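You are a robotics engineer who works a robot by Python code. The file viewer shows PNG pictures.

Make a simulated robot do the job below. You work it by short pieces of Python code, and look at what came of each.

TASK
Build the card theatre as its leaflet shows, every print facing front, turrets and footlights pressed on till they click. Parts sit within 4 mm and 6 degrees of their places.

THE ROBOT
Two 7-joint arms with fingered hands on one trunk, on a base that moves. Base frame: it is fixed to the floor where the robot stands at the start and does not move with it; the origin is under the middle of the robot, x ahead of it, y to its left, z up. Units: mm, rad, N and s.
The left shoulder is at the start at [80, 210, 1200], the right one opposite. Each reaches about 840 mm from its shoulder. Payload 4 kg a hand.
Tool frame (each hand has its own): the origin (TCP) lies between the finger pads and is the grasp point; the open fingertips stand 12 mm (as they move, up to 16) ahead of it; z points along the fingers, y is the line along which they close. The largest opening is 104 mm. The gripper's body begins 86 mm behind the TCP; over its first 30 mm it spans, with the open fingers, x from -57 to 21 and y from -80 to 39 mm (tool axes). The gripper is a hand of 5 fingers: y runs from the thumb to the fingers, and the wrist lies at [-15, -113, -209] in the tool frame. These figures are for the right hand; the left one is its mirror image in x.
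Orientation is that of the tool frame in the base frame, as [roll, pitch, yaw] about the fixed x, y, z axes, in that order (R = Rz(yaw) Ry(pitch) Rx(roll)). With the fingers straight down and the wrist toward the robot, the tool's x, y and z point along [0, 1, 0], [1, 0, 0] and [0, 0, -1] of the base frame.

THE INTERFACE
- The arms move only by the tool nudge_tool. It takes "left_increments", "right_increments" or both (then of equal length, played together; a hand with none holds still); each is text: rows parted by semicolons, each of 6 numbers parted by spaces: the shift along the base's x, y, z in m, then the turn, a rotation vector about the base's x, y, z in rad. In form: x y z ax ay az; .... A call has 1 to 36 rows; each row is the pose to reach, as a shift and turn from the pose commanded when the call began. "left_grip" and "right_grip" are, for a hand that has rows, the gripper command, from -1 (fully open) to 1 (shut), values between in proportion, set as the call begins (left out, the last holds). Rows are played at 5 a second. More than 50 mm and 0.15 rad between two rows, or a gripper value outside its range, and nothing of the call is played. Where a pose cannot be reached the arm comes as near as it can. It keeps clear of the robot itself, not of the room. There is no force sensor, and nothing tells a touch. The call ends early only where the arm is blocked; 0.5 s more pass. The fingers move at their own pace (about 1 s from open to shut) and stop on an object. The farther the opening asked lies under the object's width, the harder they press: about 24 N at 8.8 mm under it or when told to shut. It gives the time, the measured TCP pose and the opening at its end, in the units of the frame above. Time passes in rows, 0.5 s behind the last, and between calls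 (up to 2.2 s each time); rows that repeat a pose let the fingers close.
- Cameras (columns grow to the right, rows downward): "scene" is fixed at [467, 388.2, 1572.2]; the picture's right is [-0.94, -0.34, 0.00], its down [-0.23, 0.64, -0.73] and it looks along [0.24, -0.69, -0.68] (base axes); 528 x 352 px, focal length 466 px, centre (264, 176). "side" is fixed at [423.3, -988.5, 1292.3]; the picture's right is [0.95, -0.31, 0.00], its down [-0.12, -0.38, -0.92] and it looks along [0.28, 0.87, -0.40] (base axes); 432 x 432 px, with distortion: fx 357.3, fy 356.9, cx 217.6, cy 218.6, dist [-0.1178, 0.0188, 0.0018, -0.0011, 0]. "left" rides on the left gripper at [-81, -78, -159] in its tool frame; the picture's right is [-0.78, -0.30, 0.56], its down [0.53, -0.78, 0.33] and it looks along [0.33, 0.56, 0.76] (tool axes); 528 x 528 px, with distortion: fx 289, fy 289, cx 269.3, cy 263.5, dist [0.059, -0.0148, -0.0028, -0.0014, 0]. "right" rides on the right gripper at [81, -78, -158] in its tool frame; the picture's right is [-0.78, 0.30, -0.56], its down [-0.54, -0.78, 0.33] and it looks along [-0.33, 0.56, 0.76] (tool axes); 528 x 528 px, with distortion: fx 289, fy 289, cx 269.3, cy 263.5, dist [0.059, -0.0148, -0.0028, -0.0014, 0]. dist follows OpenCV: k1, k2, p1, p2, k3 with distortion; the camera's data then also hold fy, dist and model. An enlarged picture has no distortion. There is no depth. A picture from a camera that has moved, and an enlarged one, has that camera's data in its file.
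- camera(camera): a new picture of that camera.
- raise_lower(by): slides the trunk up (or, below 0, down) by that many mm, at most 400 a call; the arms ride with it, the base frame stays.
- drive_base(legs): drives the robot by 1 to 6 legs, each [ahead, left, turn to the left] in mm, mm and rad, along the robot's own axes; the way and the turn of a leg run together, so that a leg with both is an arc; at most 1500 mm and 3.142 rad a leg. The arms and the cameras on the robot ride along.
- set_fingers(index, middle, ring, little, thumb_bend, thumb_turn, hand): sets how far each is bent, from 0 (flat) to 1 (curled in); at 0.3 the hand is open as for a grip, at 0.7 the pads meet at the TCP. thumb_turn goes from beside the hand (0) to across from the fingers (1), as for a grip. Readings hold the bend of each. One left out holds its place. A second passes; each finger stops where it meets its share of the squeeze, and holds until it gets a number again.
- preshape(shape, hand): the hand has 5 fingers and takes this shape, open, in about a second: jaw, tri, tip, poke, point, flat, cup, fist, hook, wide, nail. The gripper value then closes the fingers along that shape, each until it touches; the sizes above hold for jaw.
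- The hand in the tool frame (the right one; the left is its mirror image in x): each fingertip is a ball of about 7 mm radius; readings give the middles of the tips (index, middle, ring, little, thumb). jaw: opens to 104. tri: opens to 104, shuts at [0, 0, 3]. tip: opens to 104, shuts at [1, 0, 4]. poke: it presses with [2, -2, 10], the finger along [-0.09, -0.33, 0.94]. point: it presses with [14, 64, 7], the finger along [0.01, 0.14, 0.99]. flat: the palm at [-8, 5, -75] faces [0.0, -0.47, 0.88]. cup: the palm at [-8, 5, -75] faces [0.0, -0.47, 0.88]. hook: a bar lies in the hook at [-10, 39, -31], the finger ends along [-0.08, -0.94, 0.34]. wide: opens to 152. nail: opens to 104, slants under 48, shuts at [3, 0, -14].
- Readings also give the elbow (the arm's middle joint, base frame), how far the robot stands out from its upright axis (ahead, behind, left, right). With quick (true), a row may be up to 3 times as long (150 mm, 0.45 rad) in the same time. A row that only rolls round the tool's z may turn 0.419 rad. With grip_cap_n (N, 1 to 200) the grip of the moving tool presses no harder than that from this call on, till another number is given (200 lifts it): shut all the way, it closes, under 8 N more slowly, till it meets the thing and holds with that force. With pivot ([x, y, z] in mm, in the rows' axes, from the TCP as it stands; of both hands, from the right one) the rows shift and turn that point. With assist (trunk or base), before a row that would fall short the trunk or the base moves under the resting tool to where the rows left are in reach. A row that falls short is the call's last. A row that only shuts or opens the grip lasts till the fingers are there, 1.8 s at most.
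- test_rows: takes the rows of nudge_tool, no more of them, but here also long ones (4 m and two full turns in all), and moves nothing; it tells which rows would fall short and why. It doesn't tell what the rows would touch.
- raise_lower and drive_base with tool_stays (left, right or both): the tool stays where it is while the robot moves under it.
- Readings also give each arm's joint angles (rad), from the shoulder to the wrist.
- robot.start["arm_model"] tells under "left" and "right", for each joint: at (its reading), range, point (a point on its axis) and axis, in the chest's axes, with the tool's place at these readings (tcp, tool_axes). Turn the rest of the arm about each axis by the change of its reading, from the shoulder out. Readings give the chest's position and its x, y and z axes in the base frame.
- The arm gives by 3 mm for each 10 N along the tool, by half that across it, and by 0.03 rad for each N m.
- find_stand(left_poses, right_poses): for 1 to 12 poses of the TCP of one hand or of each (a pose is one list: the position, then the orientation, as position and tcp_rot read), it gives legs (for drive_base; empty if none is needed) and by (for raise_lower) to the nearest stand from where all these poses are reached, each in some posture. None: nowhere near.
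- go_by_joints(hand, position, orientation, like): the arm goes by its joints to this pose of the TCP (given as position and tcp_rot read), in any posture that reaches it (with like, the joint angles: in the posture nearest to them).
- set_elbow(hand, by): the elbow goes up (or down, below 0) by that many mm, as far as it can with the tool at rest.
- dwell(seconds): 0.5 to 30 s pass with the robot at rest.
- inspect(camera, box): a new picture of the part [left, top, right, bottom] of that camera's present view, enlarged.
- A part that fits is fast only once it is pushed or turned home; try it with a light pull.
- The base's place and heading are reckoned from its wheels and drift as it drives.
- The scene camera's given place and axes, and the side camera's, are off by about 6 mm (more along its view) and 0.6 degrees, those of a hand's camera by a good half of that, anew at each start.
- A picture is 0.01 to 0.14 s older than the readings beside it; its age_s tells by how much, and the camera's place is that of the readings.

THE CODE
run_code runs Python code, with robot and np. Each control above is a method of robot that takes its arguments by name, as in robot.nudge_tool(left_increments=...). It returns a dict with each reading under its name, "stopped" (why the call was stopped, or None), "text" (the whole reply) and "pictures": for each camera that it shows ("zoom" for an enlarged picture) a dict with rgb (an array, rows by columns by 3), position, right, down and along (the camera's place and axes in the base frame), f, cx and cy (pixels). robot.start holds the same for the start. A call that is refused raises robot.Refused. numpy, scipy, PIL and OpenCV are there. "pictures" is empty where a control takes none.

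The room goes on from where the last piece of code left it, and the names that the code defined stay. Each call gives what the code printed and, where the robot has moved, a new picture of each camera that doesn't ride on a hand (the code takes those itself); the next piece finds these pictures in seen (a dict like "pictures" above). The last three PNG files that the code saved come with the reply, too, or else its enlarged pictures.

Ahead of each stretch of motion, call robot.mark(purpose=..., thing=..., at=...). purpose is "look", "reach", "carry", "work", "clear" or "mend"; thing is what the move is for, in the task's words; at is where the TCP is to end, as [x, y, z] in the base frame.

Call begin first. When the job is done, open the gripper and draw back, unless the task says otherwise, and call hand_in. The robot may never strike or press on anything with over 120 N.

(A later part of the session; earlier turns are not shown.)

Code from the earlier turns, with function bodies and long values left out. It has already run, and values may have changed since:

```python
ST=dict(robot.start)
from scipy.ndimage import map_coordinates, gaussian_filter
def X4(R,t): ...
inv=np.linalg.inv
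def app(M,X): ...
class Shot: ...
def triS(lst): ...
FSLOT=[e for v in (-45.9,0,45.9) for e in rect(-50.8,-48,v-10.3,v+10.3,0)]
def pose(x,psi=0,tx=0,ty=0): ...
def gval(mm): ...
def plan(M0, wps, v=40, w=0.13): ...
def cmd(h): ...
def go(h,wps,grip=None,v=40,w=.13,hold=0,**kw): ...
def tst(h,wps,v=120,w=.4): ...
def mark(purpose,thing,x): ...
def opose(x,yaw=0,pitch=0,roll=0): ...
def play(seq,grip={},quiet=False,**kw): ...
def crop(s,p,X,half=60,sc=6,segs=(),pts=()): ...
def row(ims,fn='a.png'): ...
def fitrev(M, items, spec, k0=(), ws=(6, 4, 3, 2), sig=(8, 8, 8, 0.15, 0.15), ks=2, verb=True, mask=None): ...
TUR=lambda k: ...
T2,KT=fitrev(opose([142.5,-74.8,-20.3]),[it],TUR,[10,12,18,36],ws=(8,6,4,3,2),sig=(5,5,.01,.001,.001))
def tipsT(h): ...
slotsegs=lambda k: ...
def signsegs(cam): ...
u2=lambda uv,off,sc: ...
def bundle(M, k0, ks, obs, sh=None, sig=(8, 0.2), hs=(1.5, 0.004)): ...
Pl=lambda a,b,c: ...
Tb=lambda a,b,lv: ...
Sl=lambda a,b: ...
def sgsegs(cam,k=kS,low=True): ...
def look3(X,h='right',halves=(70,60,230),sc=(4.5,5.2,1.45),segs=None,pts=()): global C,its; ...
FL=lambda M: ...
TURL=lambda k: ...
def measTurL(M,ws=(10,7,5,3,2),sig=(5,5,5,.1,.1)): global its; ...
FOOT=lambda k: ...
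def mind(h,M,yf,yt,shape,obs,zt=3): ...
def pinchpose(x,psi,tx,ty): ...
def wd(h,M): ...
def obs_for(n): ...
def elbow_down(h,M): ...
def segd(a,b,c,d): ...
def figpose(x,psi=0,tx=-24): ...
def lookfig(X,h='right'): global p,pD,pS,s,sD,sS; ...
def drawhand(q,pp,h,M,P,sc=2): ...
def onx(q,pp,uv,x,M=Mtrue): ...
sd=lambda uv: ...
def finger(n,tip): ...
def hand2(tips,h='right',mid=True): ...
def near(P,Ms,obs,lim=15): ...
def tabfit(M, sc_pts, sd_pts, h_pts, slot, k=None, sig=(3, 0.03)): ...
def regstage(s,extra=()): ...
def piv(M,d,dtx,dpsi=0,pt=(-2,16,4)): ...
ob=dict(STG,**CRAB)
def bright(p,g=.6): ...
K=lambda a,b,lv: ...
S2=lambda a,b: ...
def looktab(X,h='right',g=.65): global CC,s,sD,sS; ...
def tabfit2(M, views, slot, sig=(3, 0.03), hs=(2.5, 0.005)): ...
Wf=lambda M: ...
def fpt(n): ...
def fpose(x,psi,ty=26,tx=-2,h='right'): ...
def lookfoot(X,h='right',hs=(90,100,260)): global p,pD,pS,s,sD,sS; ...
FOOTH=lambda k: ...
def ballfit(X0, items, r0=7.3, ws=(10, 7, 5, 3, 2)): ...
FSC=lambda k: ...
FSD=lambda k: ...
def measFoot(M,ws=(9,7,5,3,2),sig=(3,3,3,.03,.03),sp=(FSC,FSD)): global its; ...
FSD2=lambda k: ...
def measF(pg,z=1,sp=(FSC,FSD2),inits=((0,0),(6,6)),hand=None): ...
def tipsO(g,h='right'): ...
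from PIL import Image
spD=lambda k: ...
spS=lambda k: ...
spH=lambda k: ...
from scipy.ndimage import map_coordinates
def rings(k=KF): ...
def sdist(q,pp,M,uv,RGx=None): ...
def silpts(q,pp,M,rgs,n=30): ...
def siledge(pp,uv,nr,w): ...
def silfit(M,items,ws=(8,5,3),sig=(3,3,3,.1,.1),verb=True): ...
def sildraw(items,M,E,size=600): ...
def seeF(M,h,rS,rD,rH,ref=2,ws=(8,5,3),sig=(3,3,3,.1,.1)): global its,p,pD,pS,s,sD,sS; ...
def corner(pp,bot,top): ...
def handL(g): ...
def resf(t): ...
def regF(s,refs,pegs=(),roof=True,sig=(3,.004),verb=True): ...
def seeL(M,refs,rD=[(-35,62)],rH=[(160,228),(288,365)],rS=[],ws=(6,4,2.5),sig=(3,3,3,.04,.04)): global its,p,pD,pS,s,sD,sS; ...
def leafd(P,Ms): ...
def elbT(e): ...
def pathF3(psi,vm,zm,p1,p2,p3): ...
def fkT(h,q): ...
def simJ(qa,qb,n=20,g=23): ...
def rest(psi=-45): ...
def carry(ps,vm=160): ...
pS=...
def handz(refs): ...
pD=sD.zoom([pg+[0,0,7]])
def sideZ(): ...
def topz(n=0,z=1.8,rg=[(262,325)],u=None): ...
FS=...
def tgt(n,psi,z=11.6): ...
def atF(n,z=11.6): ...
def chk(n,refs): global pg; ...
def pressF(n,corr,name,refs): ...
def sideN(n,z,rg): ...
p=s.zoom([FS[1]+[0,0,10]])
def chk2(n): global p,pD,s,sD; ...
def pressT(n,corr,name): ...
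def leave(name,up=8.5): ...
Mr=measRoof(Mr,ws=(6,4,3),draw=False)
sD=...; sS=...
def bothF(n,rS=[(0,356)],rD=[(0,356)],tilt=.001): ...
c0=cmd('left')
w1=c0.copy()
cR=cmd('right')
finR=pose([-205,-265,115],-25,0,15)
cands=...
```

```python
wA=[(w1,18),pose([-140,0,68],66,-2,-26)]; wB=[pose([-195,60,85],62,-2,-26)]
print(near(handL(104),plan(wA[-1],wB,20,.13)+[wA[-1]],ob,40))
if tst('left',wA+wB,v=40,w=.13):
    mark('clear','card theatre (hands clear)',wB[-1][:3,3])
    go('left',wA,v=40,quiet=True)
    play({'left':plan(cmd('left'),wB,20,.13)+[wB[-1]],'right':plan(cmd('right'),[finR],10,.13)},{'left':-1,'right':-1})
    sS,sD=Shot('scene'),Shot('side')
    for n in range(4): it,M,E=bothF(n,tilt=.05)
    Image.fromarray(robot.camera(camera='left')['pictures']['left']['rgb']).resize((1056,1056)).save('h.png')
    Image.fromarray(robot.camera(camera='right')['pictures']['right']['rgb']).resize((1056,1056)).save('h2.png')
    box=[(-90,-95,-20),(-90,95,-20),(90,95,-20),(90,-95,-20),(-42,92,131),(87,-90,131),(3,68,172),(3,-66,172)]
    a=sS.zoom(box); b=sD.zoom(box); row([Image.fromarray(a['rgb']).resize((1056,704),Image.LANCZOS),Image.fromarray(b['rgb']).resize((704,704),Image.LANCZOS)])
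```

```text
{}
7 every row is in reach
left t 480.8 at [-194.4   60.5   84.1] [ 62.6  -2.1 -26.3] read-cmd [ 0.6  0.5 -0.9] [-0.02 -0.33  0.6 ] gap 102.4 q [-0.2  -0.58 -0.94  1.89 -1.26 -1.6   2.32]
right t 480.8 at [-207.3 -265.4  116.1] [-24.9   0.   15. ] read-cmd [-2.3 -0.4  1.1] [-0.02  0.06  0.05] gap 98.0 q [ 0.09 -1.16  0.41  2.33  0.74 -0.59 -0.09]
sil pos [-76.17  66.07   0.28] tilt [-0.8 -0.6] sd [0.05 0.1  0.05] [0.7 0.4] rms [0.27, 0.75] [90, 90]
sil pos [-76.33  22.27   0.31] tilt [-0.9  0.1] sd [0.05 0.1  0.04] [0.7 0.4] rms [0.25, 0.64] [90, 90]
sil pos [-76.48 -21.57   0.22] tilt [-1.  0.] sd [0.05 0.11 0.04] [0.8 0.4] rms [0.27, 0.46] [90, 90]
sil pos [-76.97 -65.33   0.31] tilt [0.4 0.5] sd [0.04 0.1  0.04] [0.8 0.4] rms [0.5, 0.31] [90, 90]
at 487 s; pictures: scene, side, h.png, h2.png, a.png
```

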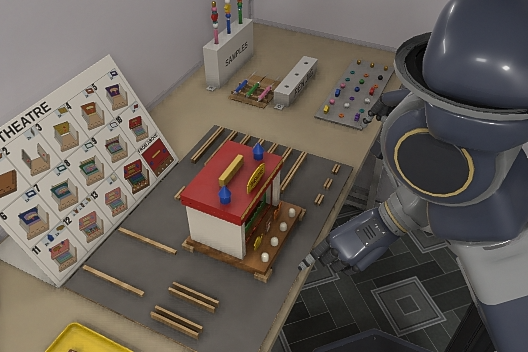

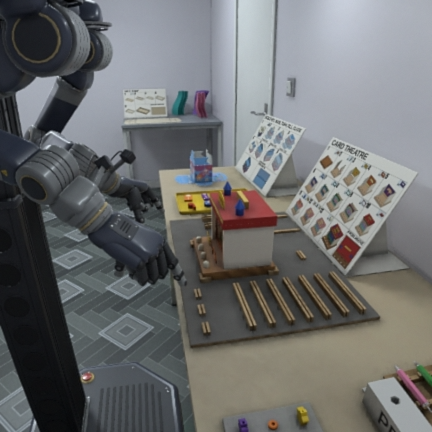

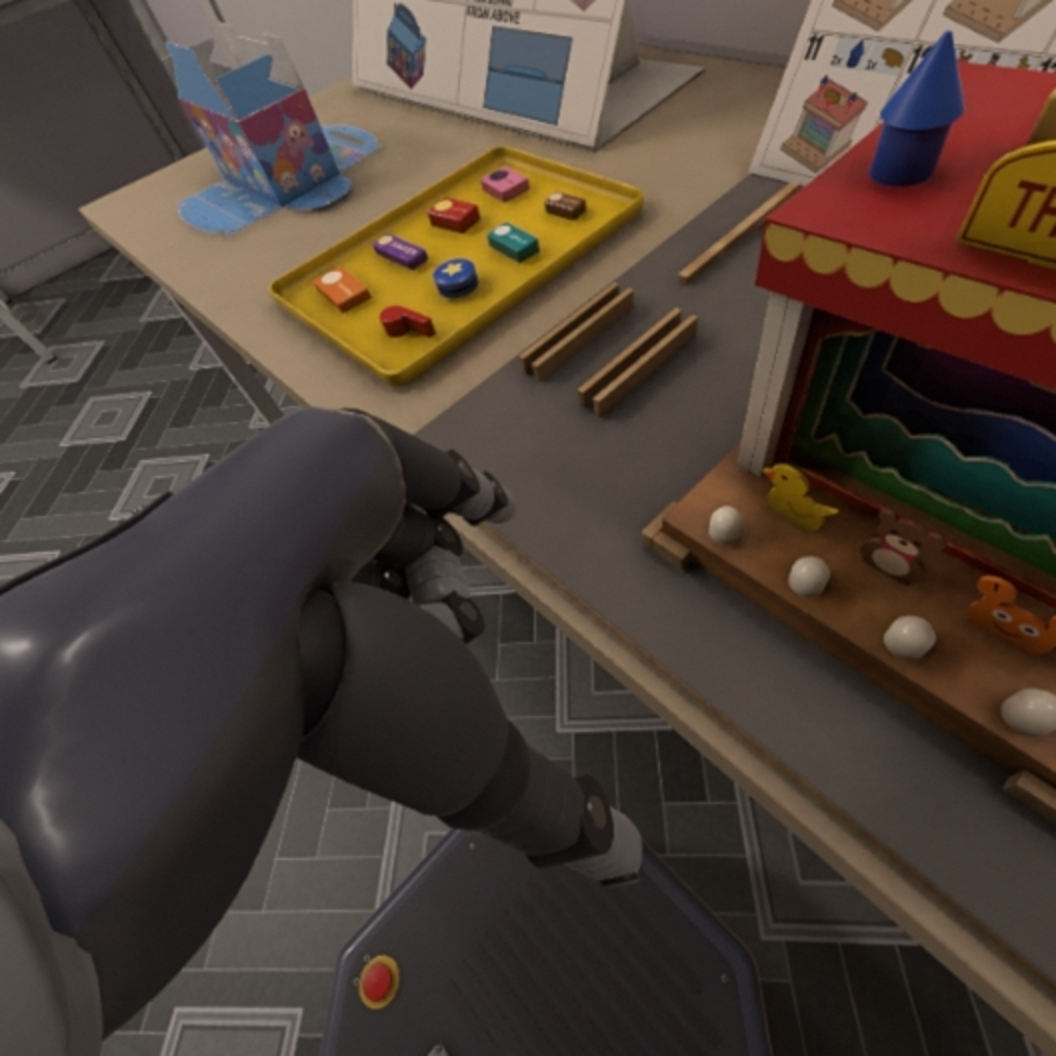

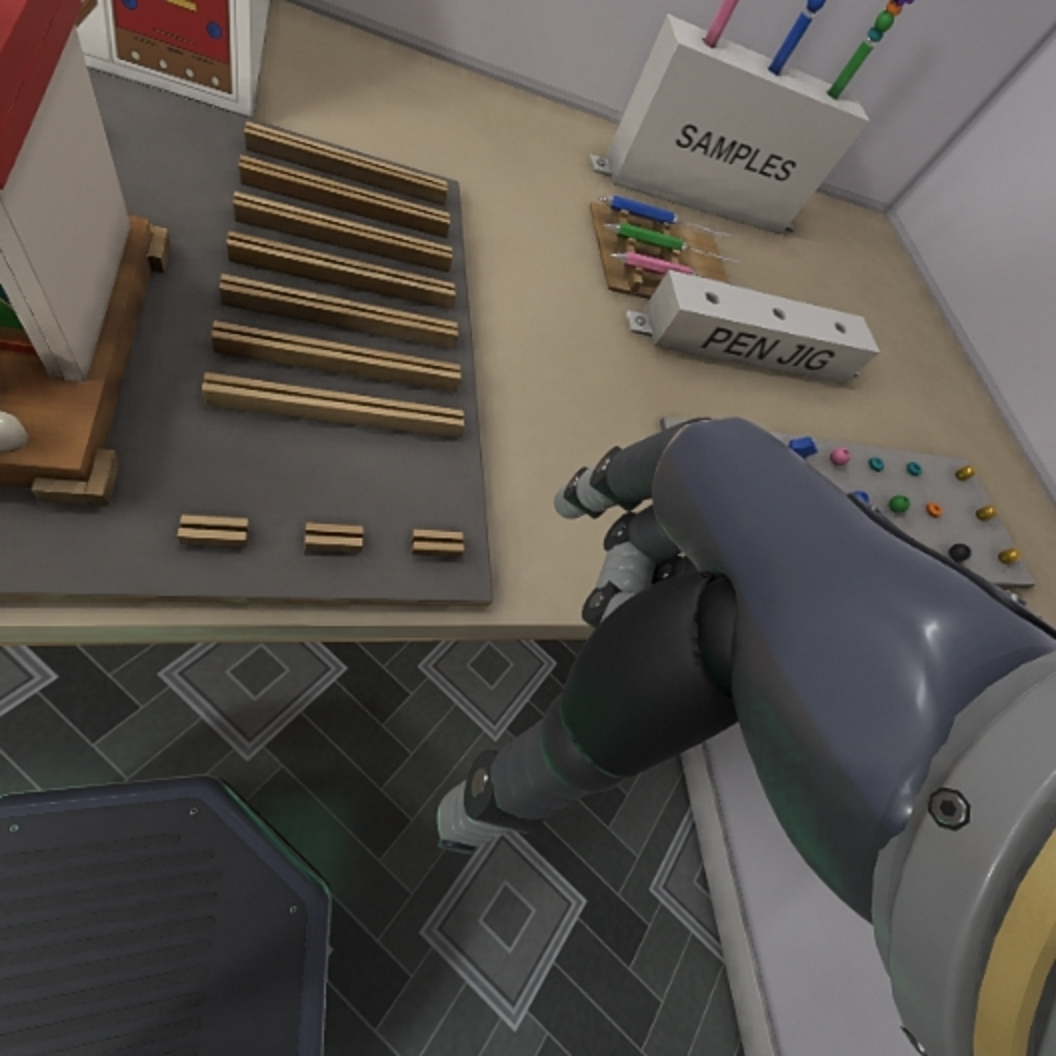

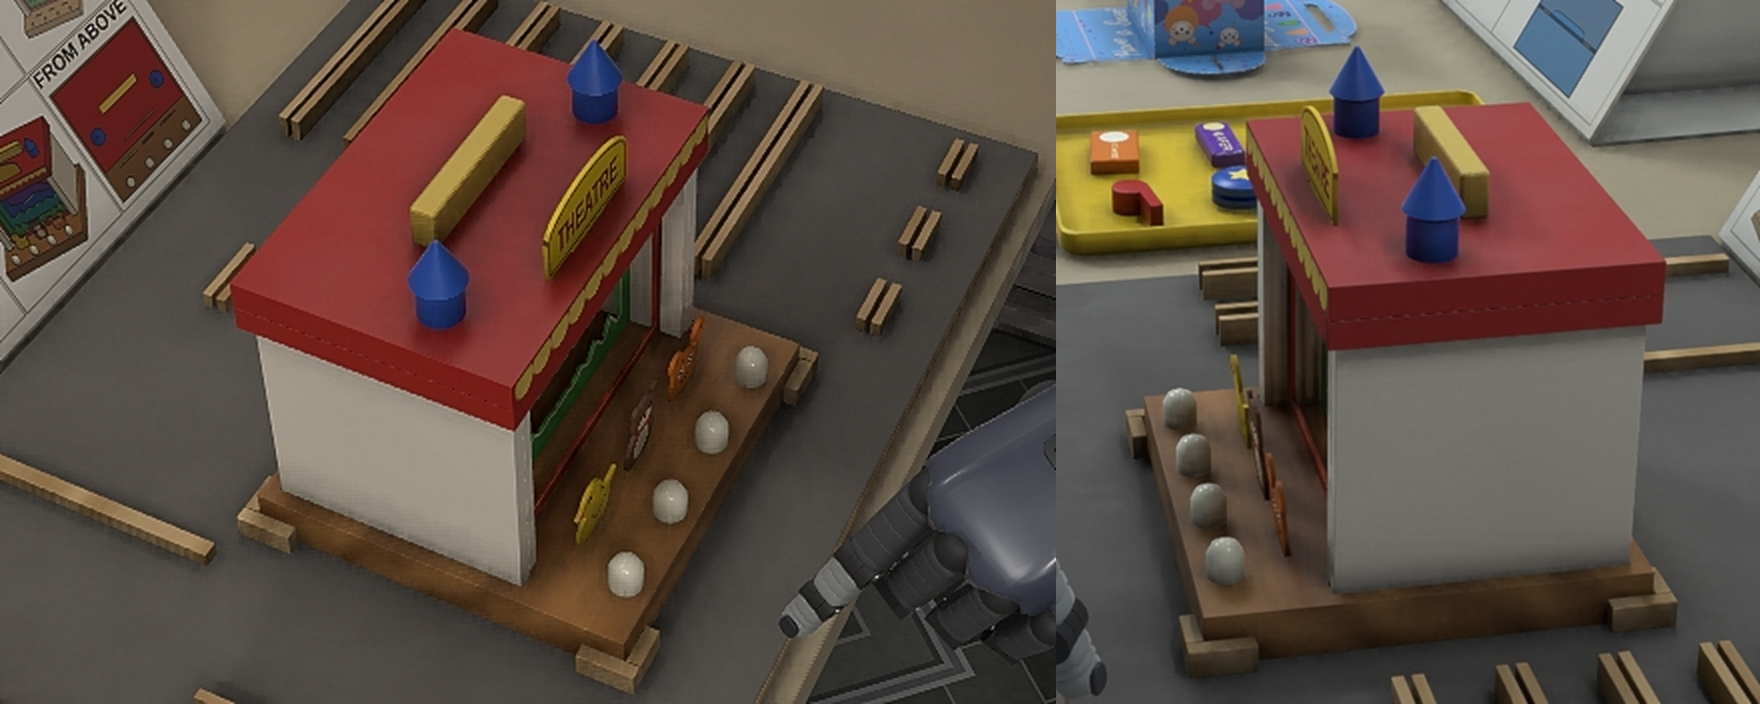

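```python
print(np.round(np.array(FSLOT),1).reshape(-1,6))
sS,sD,s=Shot('scene'),Shot('side'),Shot('left'); regF(s,[np.array([-76.33,22.27,.3]),np.array([-76.48,-21.57,.25])],roof=False)
ims=[]; FIG={}
for nm,v in (('duck',46),('bear',0),('crab',-46)):
    X=np.array([-50,v,20.]); pa,pb,pc=sS.zoom([X]),sD.zoom([X]),s.zoom([X])
    (i1,q1),(i2,q2),(i3,q3)=crop(sS,bright(pa,.7),X,100,3),crop(sD,bright(pb,.7),X,75,4),crop(s,bright(pc,.7),X,240,1.25)
    FIG[nm]=(q1,q2,q3); row([i1,i2,i3],nm+'.png')
```

```text
[[-50.8 -56.2   0.  -48.  -56.2   0. ]
 [-48.  -56.2   0.  -48.  -35.6   0. ]
 [-48.  -35.6   0.  -50.8 -35.6   0. ]
 [-50.8 -35.6   0.  -50.8 -56.2   0. ]
 [-50.8 -10.3   0.  -48.  -10.3   0. ]
 [-48.  -10.3   0.  -48.   10.3   0. ]
 [-48.   10.3   0.  -50.8  10.3   0. ]
 [-50.8  10.3   0.  -50.8 -10.3   0. ]
 [-50.8  35.6   0.  -48.   35.6   0. ]
 [-48.   35.6   0.  -48.   56.2   0. ]
 [-48.   56.2   0.  -50.8  56.2   0. ]
 [-50.8  56.2   0.  -50.8  35.6   0. ]]
cam [ 0.18 -1.82 -1.11] [-0.09  0.   -0.01] rms 0.24 roof pts 0
at 494 s; pictures: duck.png, bear.png, crab.png
```

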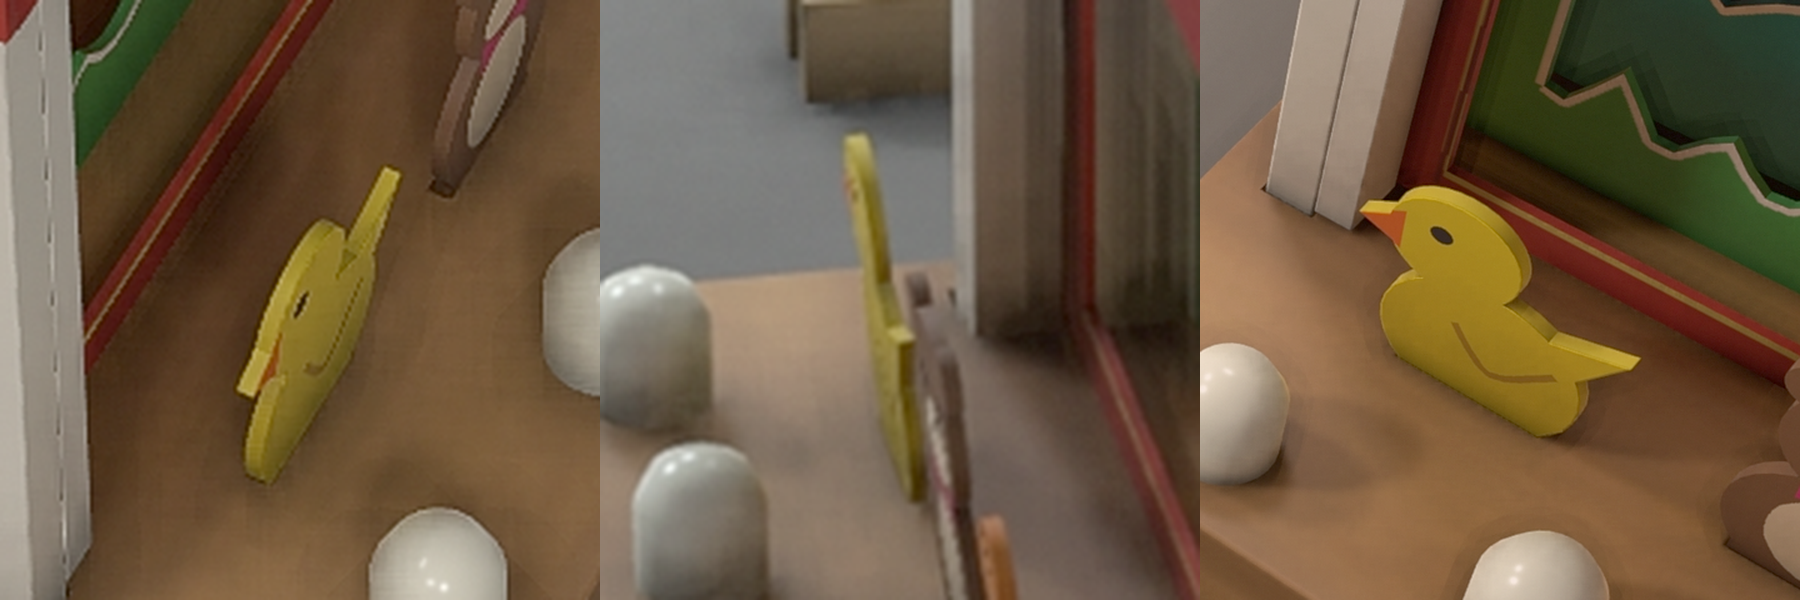

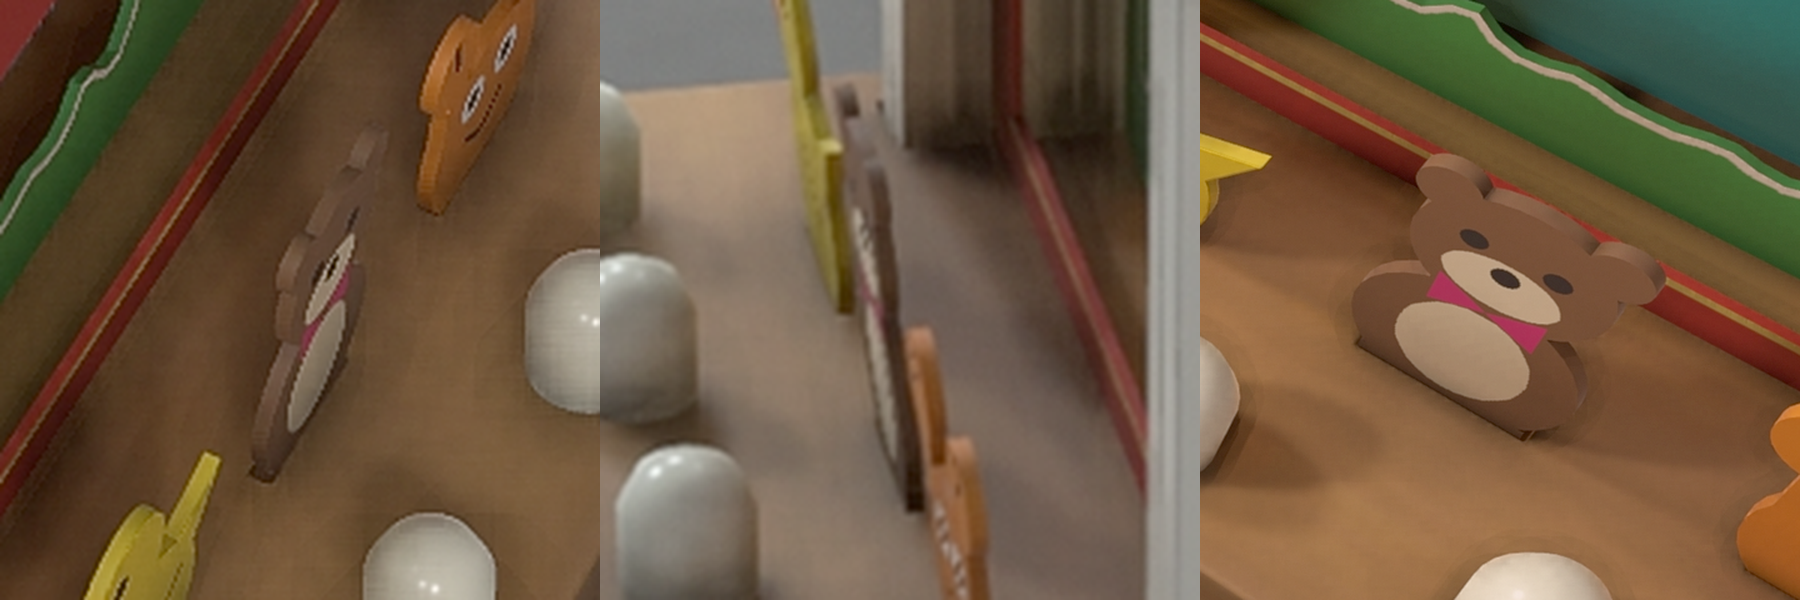

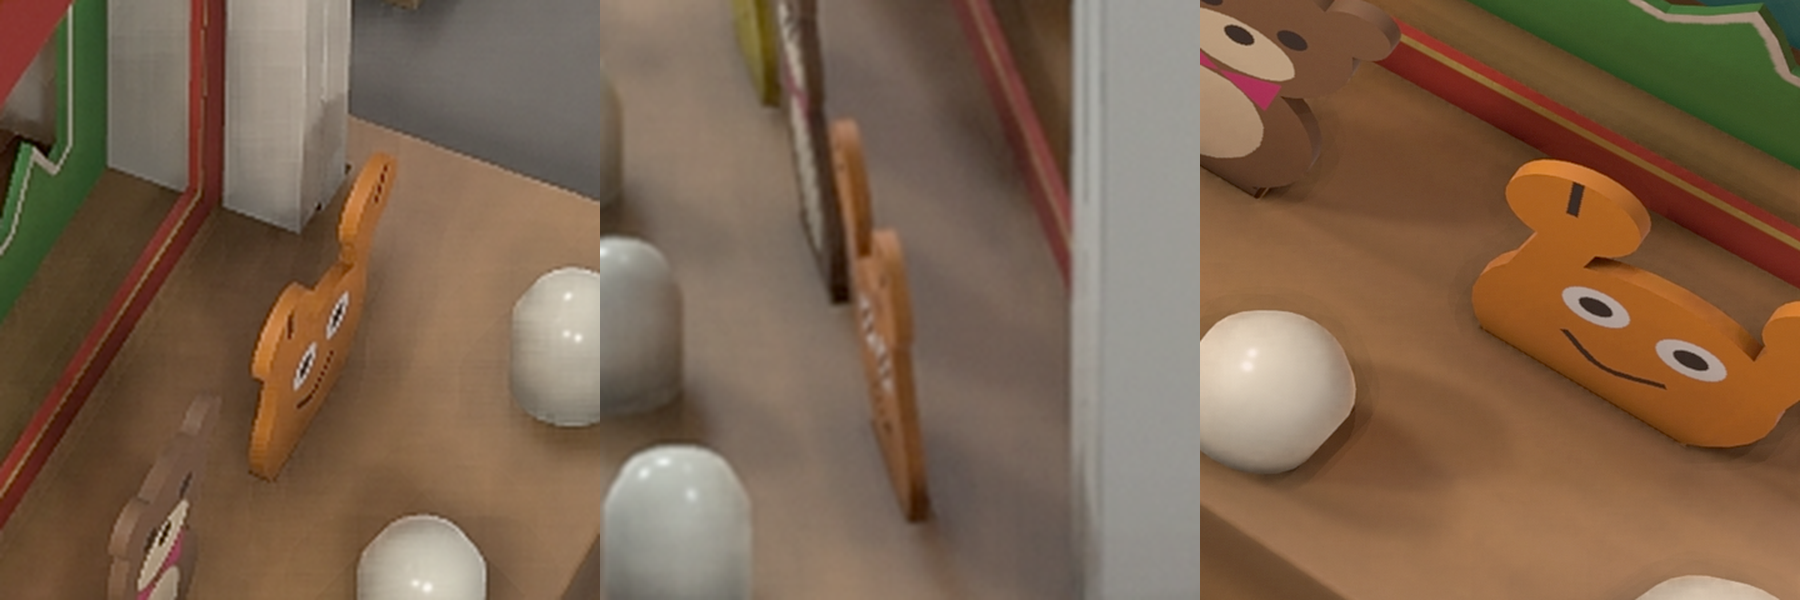

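```python
def lean(nm,pS_,pD_,base):
    q1,q2,q3=FIG[nm]; X,e=triS([(sS,q1,pS_,3),(sD,q2,(pD_[0]-600,pD_[1]),4)])
    B=sD.on(q2,(base[0]-600,base[1]),2,0,4); print(nm,'top',X,e,'base',B.round(2),'lean deg',np.degrees(np.arctan2(X[0]-B[0],X[2])).round(1))
lean('duck',(394,169),(904,338),(916,497))
lean('duck',(296,262),(857,140),(916,497))
lean('bear',(371,143),(876,172),(915,508))
lean('bear',(291,262),(845,92),(915,508))
lean('crab',(370,172),(887,238),(918,518))
lean('crab',(277,312),(845,128),(918,518))
X=np.array([-27,0,146.]); pa,pb=sS.zoom([X]),sD.zoom([X])
segs=[((-27,v,131.2),(-27,v,160)) for v in (-34,35.5)]
row([crop(sS,bright(pa,.8),X,170,2,segs=segs)[0],crop(sD,bright(pb,.8),X,110,3.1,segs=segs)[0]])
```

```text
duck top [-52.59  28.11  24.62] [0.08, 0.08] base [-50.09  36.67   0.  ] lean deg -5.8
duck top [-53.39  53.72  36.78] [0.2, 0.2] base [-50.09  36.67   0.  ] lean deg -5.1
bear top [-54.2   -8.64  40.48] [0.2, 0.2] base [-50.19  -9.37   0.  ] lean deg -5.7
bear top [-53.91  11.18  40.17] [0.05, 0.05] base [-50.19  -9.37   0.  ] lean deg -5.3
crab top [-53.6  -56.69  33.87] [0.0, 0.0] base [-50.25 -55.42   0.  ] lean deg -5.7
crab top [-53.24 -31.88  33.36] [0.27, 0.27] base [-50.25 -55.42   0.  ] lean deg -5.1
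at 497 s; pictures: a.png
```

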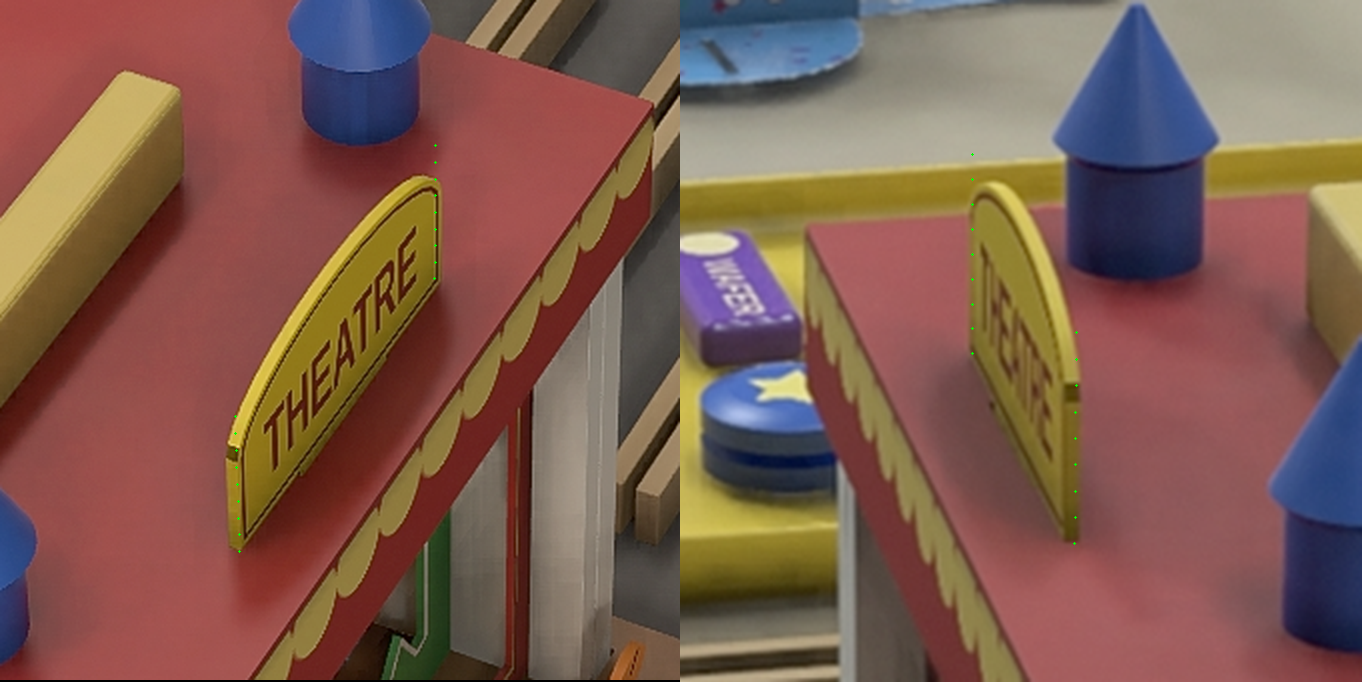

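```python
from scipy.optimize import minimize
from scipy.ndimage import binary_erosion
import cv2
def sampI(img,uv): return np.stack([map_coordinates(img[...,c],[uv[:,1],uv[:,0]],order=1,mode='nearest') for c in range(3)],1)
POLY={'duck':[(1375,214),(1402,212),(1415,198),(1450,197),(1500,228),(1518,270),(1500,302),(1548,348),(1610,368),(1578,385),(1575,415),(1545,430),(1400,352),(1386,320),(1395,290),(1425,277),(1402,245)],
'bear':[(1420,180),(1450,168),(1480,198),(1540,207),(1590,255),(1625,256),(1645,290),(1620,305),(1600,335),(1555,340),(1580,385),(1560,422),(1520,428),(1365,340),(1357,305),(1380,280),(1430,275),(1415,235),(1430,205)],
'crab':[(1510,195),(1530,176),(1580,177),(1630,210),(1635,245),(1590,262),(1600,272),(1660,292),(1730,335),(1760,365),(1790,400),(1760,432),(1700,442),(1485,325),(1478,295),(1500,265),(1540,232)]}
def planeX(q3,uv,x,v0):
    d=np.c_[(uv[:,0]-q3['cx'])/q3['f'],(uv[:,1]-q3['cy'])/q3['f'],np.ones(len(uv))]@s.M[:3,:3].T; o=s.M[:3,3]+[0,x[3],x[4]]
    n=np.array([1,-np.tan(np.radians(x[2])),-np.tan(np.radians(x[1]))]); t=((np.array([x[0],v0,0])-o)@n)/(d@n); return o+d*t[:,None]
for nm,v0 in (('duck',46),('bear',0),('crab',-46)):
    q1,q2,q3=FIG[nm]; m=np.zeros(q3['rgb'].shape[:2],np.uint8); cv2.fillPoly(m,[np.round((np.array(POLY[nm])-[1200,0])/1.25).astype(np.int32)],1)
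    yy,xx=np.nonzero(m[::2,::2]); uv=np.c_[xx,yy]*2.
    outs=[]
    for cam,q,sg in ((sS,q1,2.5),(sD,q2,5)):
        A=sampI(gaussian_filter(q3['rgb'].astype(float),(sg,sg,0)),uv); G=gaussian_filter(q['rgb'].astype(float),(.5,.5,0)); A1=np.c_[A,np.ones(len(A)),uv/400]
        Q,_=np.linalg.qr(A1)
        def cost(x):
            B=sampI(G,cam.pr(q,planeX(q3,uv,x,v0))); R=B-Q@(Q.T@B); return np.log((R**2).sum()/((B-B.mean(0))**2).sum())+.05*(x[3]**2+x[4]**2)
        best=None
        for l0 in (-4,-6):
            x0=np.array([-51.1,l0,.3,0,0]); r=minimize(cost,x0,method='Nelder-Mead',options=dict(initial_simplex=np.vstack([x0,x0+np.diag([.3,.7,.7,.5,.5])]),xatol=.01,fatol=1e-4,maxiter=900))
            if best is None or r.fun<best.fun: best=r
        print(nm,cam.cam,'u0, lean, yaw',best.x.round(2),'unexplained',np.exp(best.fun).round(3))
```

```text
duck scene u0, lean, yaw [-50.98  -5.02  -0.19   0.04  -0.05] unexplained 0.106
duck side u0, lean, yaw [-51.04  -6.46   5.67  -0.25  -0.76] unexplained 0.119
bear scene u0, lean, yaw [-50.89  -5.84   0.24   0.05   0.  ] unexplained 0.039
bear side u0, lean, yaw [-51.06  -5.81  -1.37  -0.22  -0.72] unexplained 0.15
crab scene u0, lean, yaw [-51.22  -5.52   0.32   0.09  -0.11] unexplained 0.122
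crab side u0, lean, yaw [-51.47  -5.45   0.13  -0.2   -0.63] unexplained 0.449
at 497 s; pictures: none, as the robot has not moved
```

```python
for nm,v0,pts in (('bear',0,[(1474,239),(1558,285),(1505,279),(1461,351)]),('crab',-46,[(1595,307),(1691,360)]),('duck',46,[(1398,355),(1540,435)])):
    q3=FIG[nm][2]; X=planeX(q3,(np.array(pts,float)-[1200,0])/1.25,[-51.05,-5.5,.3,0,0],v0); print(nm,X.round(1).tolist(),'roll',np.degrees(np.arctan2(X[0,2]-X[1,2],X[0,1]-X[1,1])).round(1))
for nm,v0,u0 in (('duck',46,-50.85),('bear',0,-51.05),('crab',-46,-51.35)):
    q1,q2,q3=FIG[nm]; m=np.zeros(q3['rgb'].shape[:2],np.uint8); cv2.fillPoly(m,[np.round((np.array(POLY[nm])-[1200,0])/1.25).astype(np.int32)],1); res_=[]
    for er in (0,4):
        mm=binary_erosion(m,iterations=er) if er else m; yy,xx=np.nonzero(mm[::2,::2]); uv=np.c_[xx,yy]*2.
        for cam,q,sg in ((sS,q1,2),(sS,q1,3.5),(sD,q2,5)):
            A=sampI(gaussian_filter(q3['rgb'].astype(float),(sg,sg,0)),uv); G=gaussian_filter(q['rgb'].astype(float),(.5,.5,0)); Q,_=np.linalg.qr(np.c_[A,np.ones(len(A)),uv/400])
            def cost(y):
                x=[y[0],y[1],.3,y[2],y[3]]; B=sampI(G,cam.pr(q,planeX(q3,uv,x,v0))); R=B-Q@(Q.T@B); return np.log((R**2).sum()/((B-B.mean(0))**2).sum())+.05*(y[2]**2+y[3]**2)
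            x0=np.array([u0,-5.5,0,0]); r=minimize(cost,x0,method='Nelder-Mead',options=dict(initial_simplex=np.vstack([x0,x0+np.diag([.3,.7,.5,.5])]),xatol=.01,fatol=1e-4))
            res_.append((cam.cam,round(r.x[0],2),round(r.x[1],2),round(float(np.exp(r.fun)),2)))
    print(nm,res_)
```

```text
bear [[-54.1, 5.1, 32.4], [-54.2, -4.1, 32.3], [-53.8, 0.5, 28.5], [-52.1, 0.5, 11.0]] roll 0.7
crab [[-52.5, -40.8, 15.4], [-52.6, -50.0, 15.5]] roll -0.9
duck [[-51.1, 56.1, 0.9], [-51.2, 35.5, 1.4]] roll -1.3
duck [('scene', np.float64(-50.83), np.float64(-5.51), 0.11), ('scene', np.float64(-50.95), np.float64(-5.25), 0.12), ('side', np.float64(-51.21), np.float64(-5.52), 0.19), ('scene', np.float64(-50.75), np.float64(-5.65), 0.08), ('scene', np.float64(-50.85), np.float64(-5.53), 0.09), ('side', np.float64(-51.17), np.float64(-5.63), 0.18)]
bear [('scene', np.float64(-50.91), np.float64(-5.84), 0.04), ('scene', np.float64(-50.92), np.float64(-5.83), 0.04), ('side', np.float64(-51.15), np.float64(-5.67), 0.19), ('scene', np.float64(-50.9), np.float64(-5.83), 0.04), ('scene', np.float64(-50.92), np.float64(-5.82), 0.04), ('side', np.float64(-51.15), np.float64(-5.72), 0.17)]
crab [('scene', np.float64(-51.23), np.float64(-5.48), 0.14), ('scene', np.float64(-51.21), np.float64(-5.56), 0.1), ('side', np.float64(-51.48), np.float64(-5.53), 0.45), ('scene', np.float64(-51.2), np.float64(-5.55), 0.13), ('scene', np.float64(-51.18), np.float64(-5.65), 0.09), ('side', np.float64(-51.49), np.float64(-5.58), 0.46)]
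at 497 s; pictures: none, as the robot has not moved
```

```python
ps=68; TI=np.array([-0.8,9.5,4.0]); eL=np.array([0.3,-1.0,-1.8])
def ipose(x): return pose(np.array(x,float)-eL,ps,-2,-26)@X4(np.eye(3),-TI)
PUSH={'duck':(52.5,30.),'bear':(0.5,32.),'crab':(-33.,29.)}
obF={k:v for k,v in ob.items() if k not in('duck','bear','cbody','clawL','clawR','mat')}
path=[ipose([-110,56,48]),ipose([-74,52.5,32])]
for nm,(v,z) in PUSH.items():
    M=ipose([-57.5,v,z]); print(nm,near(handL(6),[X4(np.eye(3),eL)@M],obF,25))
    S=np.vstack(list(handL(6).values())); Xs=app(X4(np.eye(3),eL)@M,S[:,:3]); low=Xs[:,2]-S[:,3]<42; print('   foremost u of hand parts at figure height',(Xs[low,0]+S[low,3]).max().round(1))
    path+=[ipose([-66,v,z]),M,ipose([-68,v,z])]
tst('left',path,v=40,w=.13)
```

```text
duck {('fingers', 'roof'): (21.5, 0), ('fingers', 'wallL'): (15.5, 0), ('fingers', 'plate'): (23.0, 0), ('fingers', 'redL'): (23.3, 0), ('fingers', 'peg0'): (13.2, 0), ('fingers', 'peg1'): (23.1, 0), ('fingers', 'house'): (12.2, 0), ('thumb', 'plate'): (22.8, 0), ('thumb', 'peg0'): (20.5, 0), ('thumb', 'peg1'): (9.5, 0), ('thumb', 'house'): (21.5, 0)}
   foremost u of hand parts at figure height -49.2
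bear {('fingers', 'roof'): (21.0, 0), ('fingers', 'plate'): (25.0, 0), ('fingers', 'peg1'): (18.1, 0), ('fingers', 'peg2'): (18.6, 0), ('fingers', 'house'): (12.2, 0), ('thumb', 'plate'): (24.8, 0), ('thumb', 'peg2'): (10.2, 0), ('thumb', 'house'): (21.5, 0)}
   foremost u of hand parts at figure height -49.2
crab {('fingers', 'roof'): (21.8, 0), ('fingers', 'plate'): (22.0, 0), ('fingers', 'peg2'): (11.9, 0), ('fingers', 'peg3'): (24.3, 0), ('fingers', 'house'): (12.2, 0), ('thumb', 'plate'): (21.8, 0), ('thumb', 'peg2'): (18.0, 0), ('thumb', 'peg3'): (9.3, 0), ('thumb', 'house'): (21.5, 0)}
   foremost u of hand parts at figure height -49.2
8 every row is in reach
at 499 s; pictures: scene, side
```

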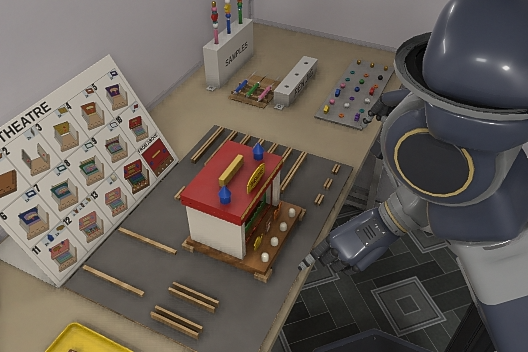

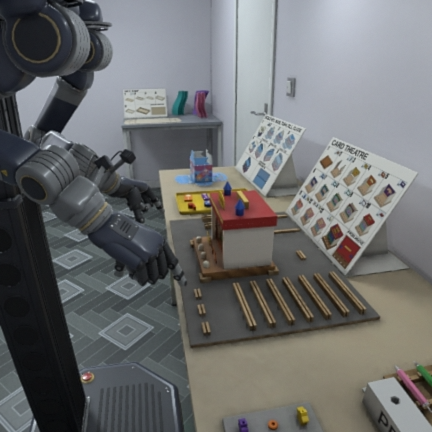

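```python
v,z=PUSH['duck']; mark('reach','duck figure (stand it upright in its slot)',ipose([-58,v,z])[:3,3])
go('left',[ipose([-120,57,55]),(ipose([-80,v,z+3]),20),(ipose([-67,v,z]),8)],v=25,grip=gval(6),hold=1); print(ST['left_fingertips'])
def viewP(nm):
    global sD,pD,s,p,sS,pS
    v,z=PUSH[nm]; X=np.array([-55,v,z-6]); sS,sD,s=Shot('scene'),Shot('side'),Shot('left'); pS,pD,p=sS.zoom([X]),sD.zoom([X]),s.zoom([X]); tp=tipsT('left')
    ref=[((-50.8,v,0),(-50.8,v,42))]
    row([crop(sD,bright(pD,.75),X,75,4,segs=ref,pts=[tp[0]])[0],crop(s,bright(p,.75),X,240,1.25,pts=[tp[0]])[0],crop(sS,bright(pS,.75),X,100,3)[0]]); print('index read',tp[0].round(1))
viewP('duck')
```

```text
left t 501.1 at [-72.8  47.1  33.9] [ 68.3  -2.  -26.2] read-cmd [ 0.4  1.6 -0.8] [-0.06 -0.24  0.34] gap 9.2 q [ 0.16 -0.16 -1.12  1.59 -0.95 -1.59  2.32]
[[-1.3, 3.2, 2.2], [8.6, -3.5, -48.7], [24.0, -6.9, -57.1], [36.2, -8.1, -63.0], [-1.1, -7.9, 0.7]]
index read [-69.7  49.3  32.6]
at 502 s; pictures: scene, side, a.png
```

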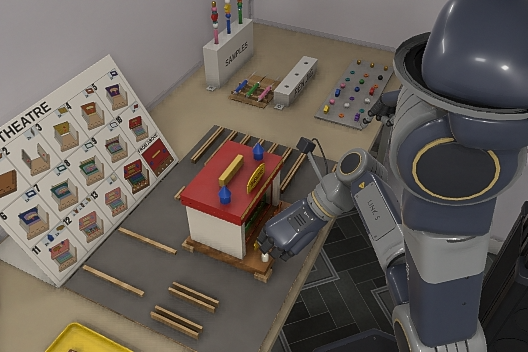

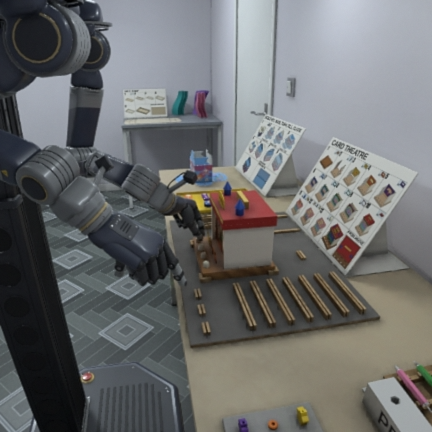

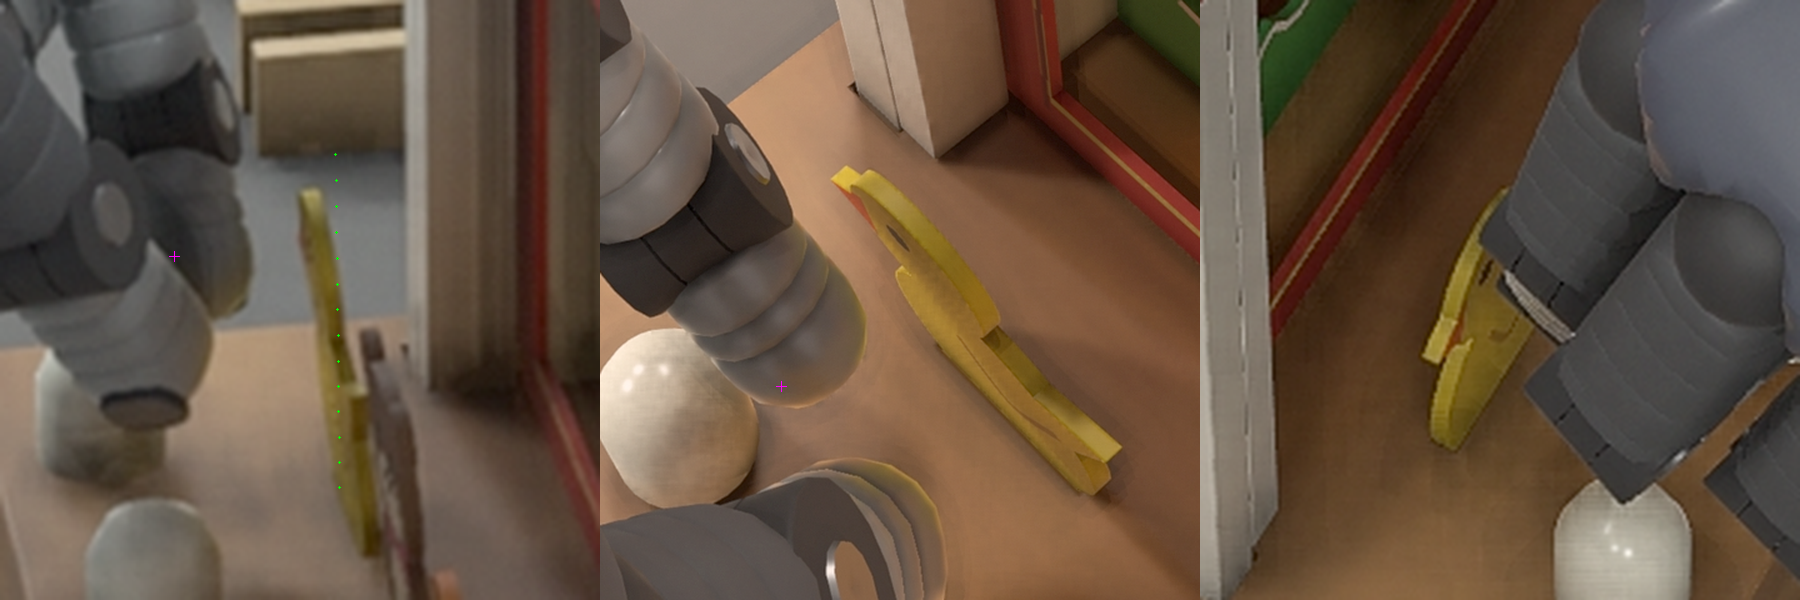

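```python
def nudge(name,gap,push=3.0):
    c=cmd('left'); a=c.copy(); a[0,3]+=max(gap-1,0.01); b=c.copy(); b[0,3]+=gap+push
    mark('work',name+' figure (stand it upright in its slot)',b[:3,3]); go('left',[(a,3),(b,1.0)],hold=1)
nudge('duck',6.4,2.9); viewP('duck')
```

```text
left t 503.8 at [-63.8  46.1  33.8] [ 68.3  -2.  -26.2] read-cmd [ 0.1  0.6 -0.9] [-0.06 -0.24  0.34] gap 6.3 q [ 0.17 -0.12 -1.15  1.58 -0.91 -1.61  2.33]
index read [-57.7  54.5  30.6]
at 505 s; pictures: scene, side, a.png
```

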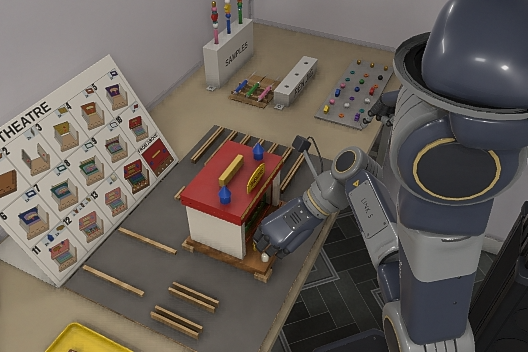

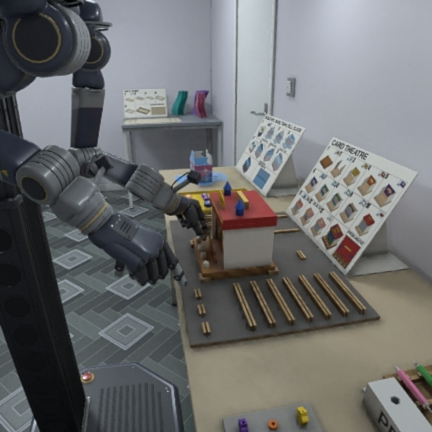

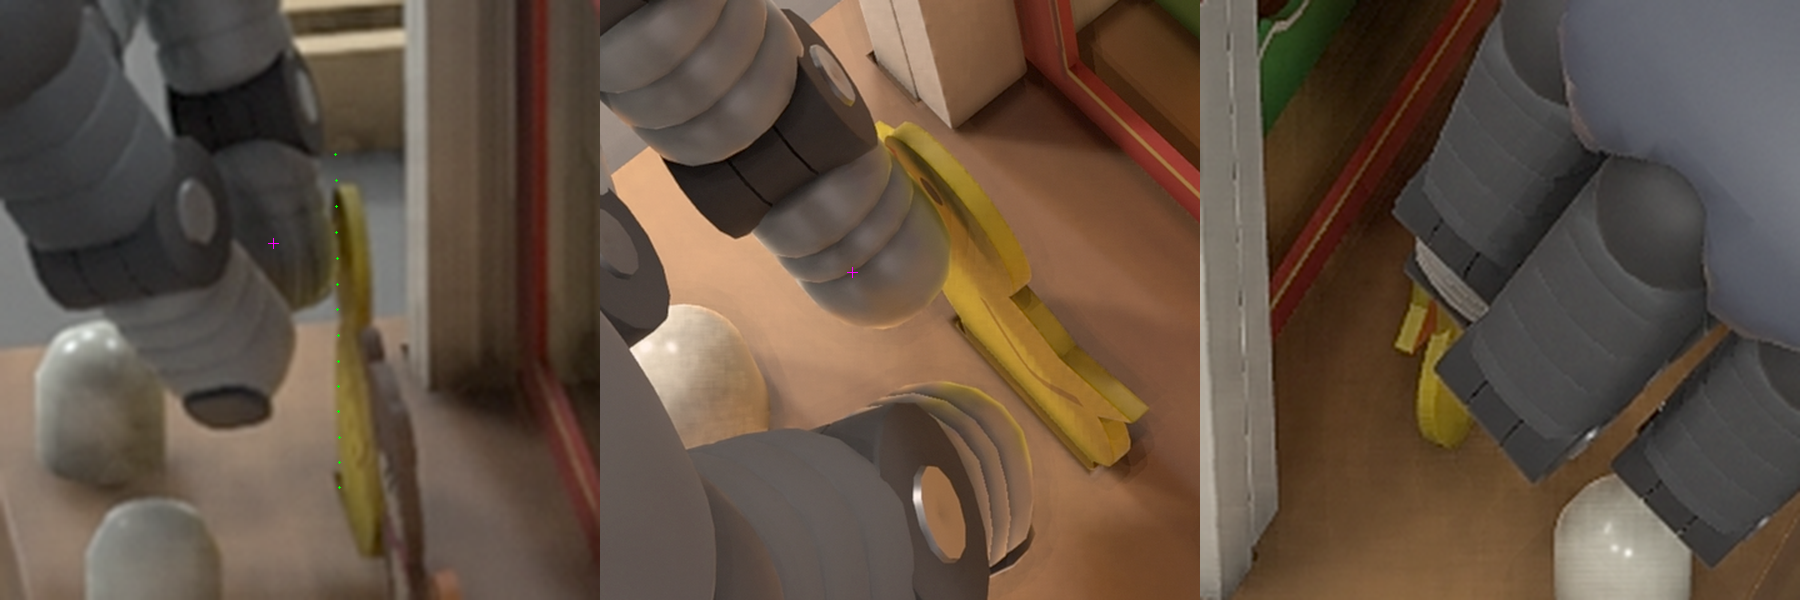

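```python
def nextP(nm,prev):
    v,z=PUSH[nm]; c=cmd('left'); c[0,3]-=9
    mark('reach',nm+' figure (stand it upright in its slot)',ipose([-58,v,z])[:3,3])
    go('left',[(c,6),ipose([-68,v+6,z]),(ipose([-66,v,z]),8)],v=30,hold=1); viewP(nm)
nextP('bear','duck')
```

```text
left t 506.4 at [-70.7  -5.9  36. ] [ 68.4  -2.1 -26.2] read-cmd [ 1.5  0.6 -0.7] [ 0.01 -0.21  0.42] gap 6.3 q [-0.17  0.26 -1.27  1.44 -0.47 -1.9   2.65]
index read [-64.5   2.5  32.8]
at 507 s; pictures: scene, side, a.png
```

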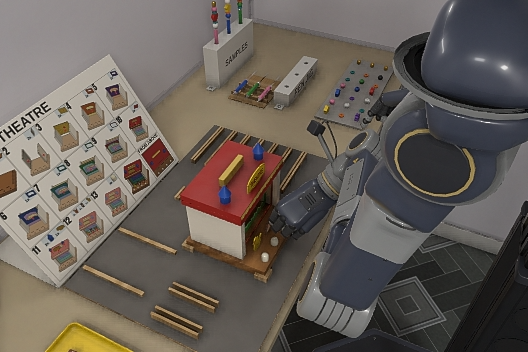

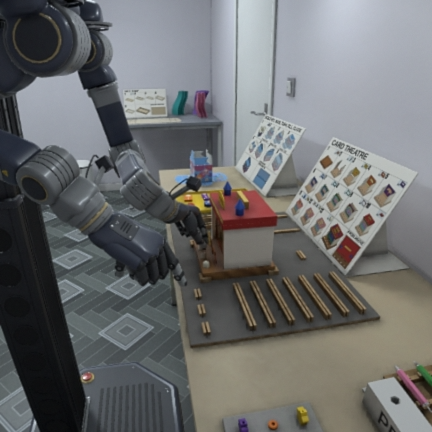

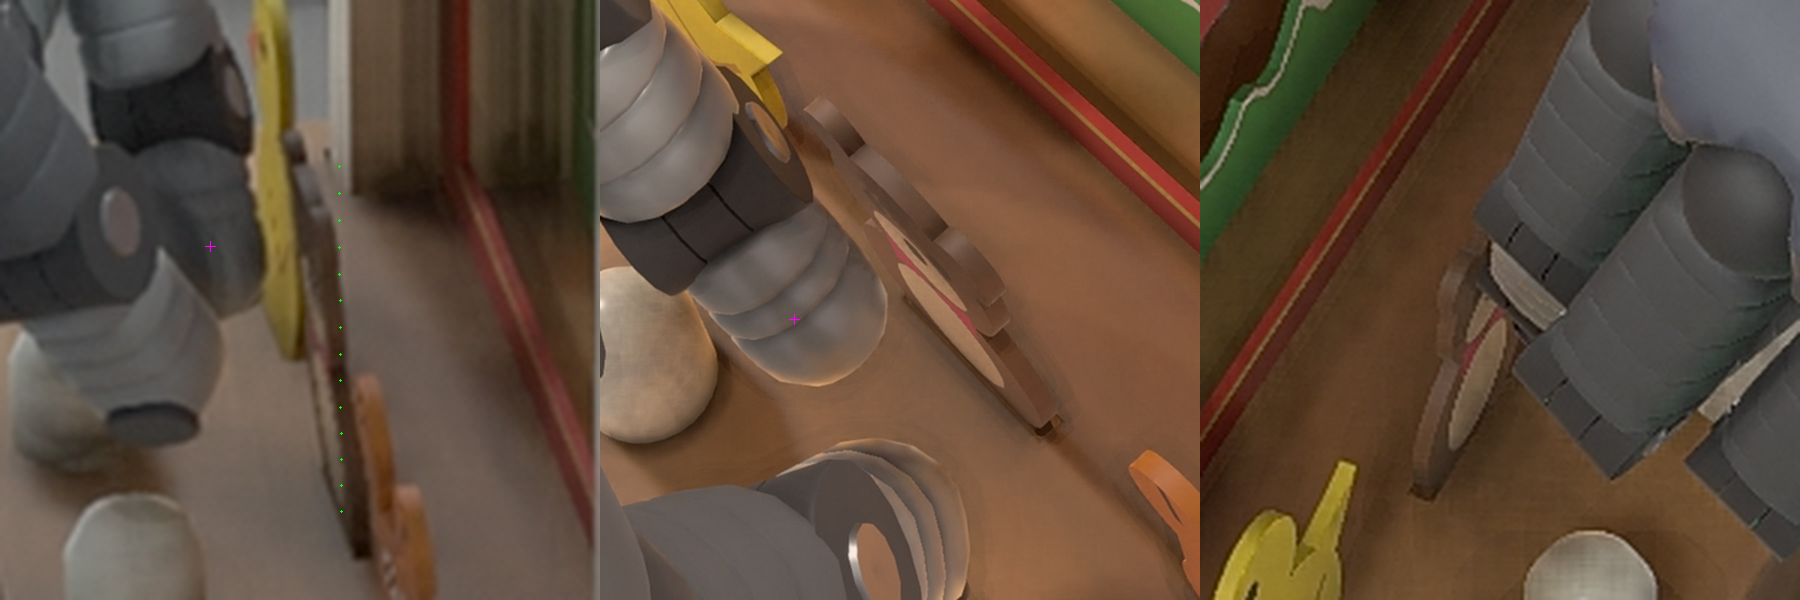

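```python
c=cmd('left'); c[0,3]+=8
if tst('left',[c],v=4):
    nudge('bear',4.7,2.9); viewP('bear')
c=cmd('left'); c[0,3]-=9; v,z=PUSH['crab']
tst('left',[(c,6),ipose([-68,v+6,z]),(ipose([-66,v,z]),8),(ipose([-57,v,z]),4)],v=30,w=.13)
```

```text
3 every row is in reach
left t 511.4 at [-63.3  -6.3  36.5] [ 68.3  -1.9 -26.2] read-cmd [ 1.3  0.2 -0.2] [-0.15 -0.2   0.29] gap 6.3 q [-0.21  0.24 -1.18  1.44 -0.51 -1.88  2.61]
index read [-57.2   2.   33.2]
7 every row is in reach
at 513 s; pictures: scene, side, a.png
```

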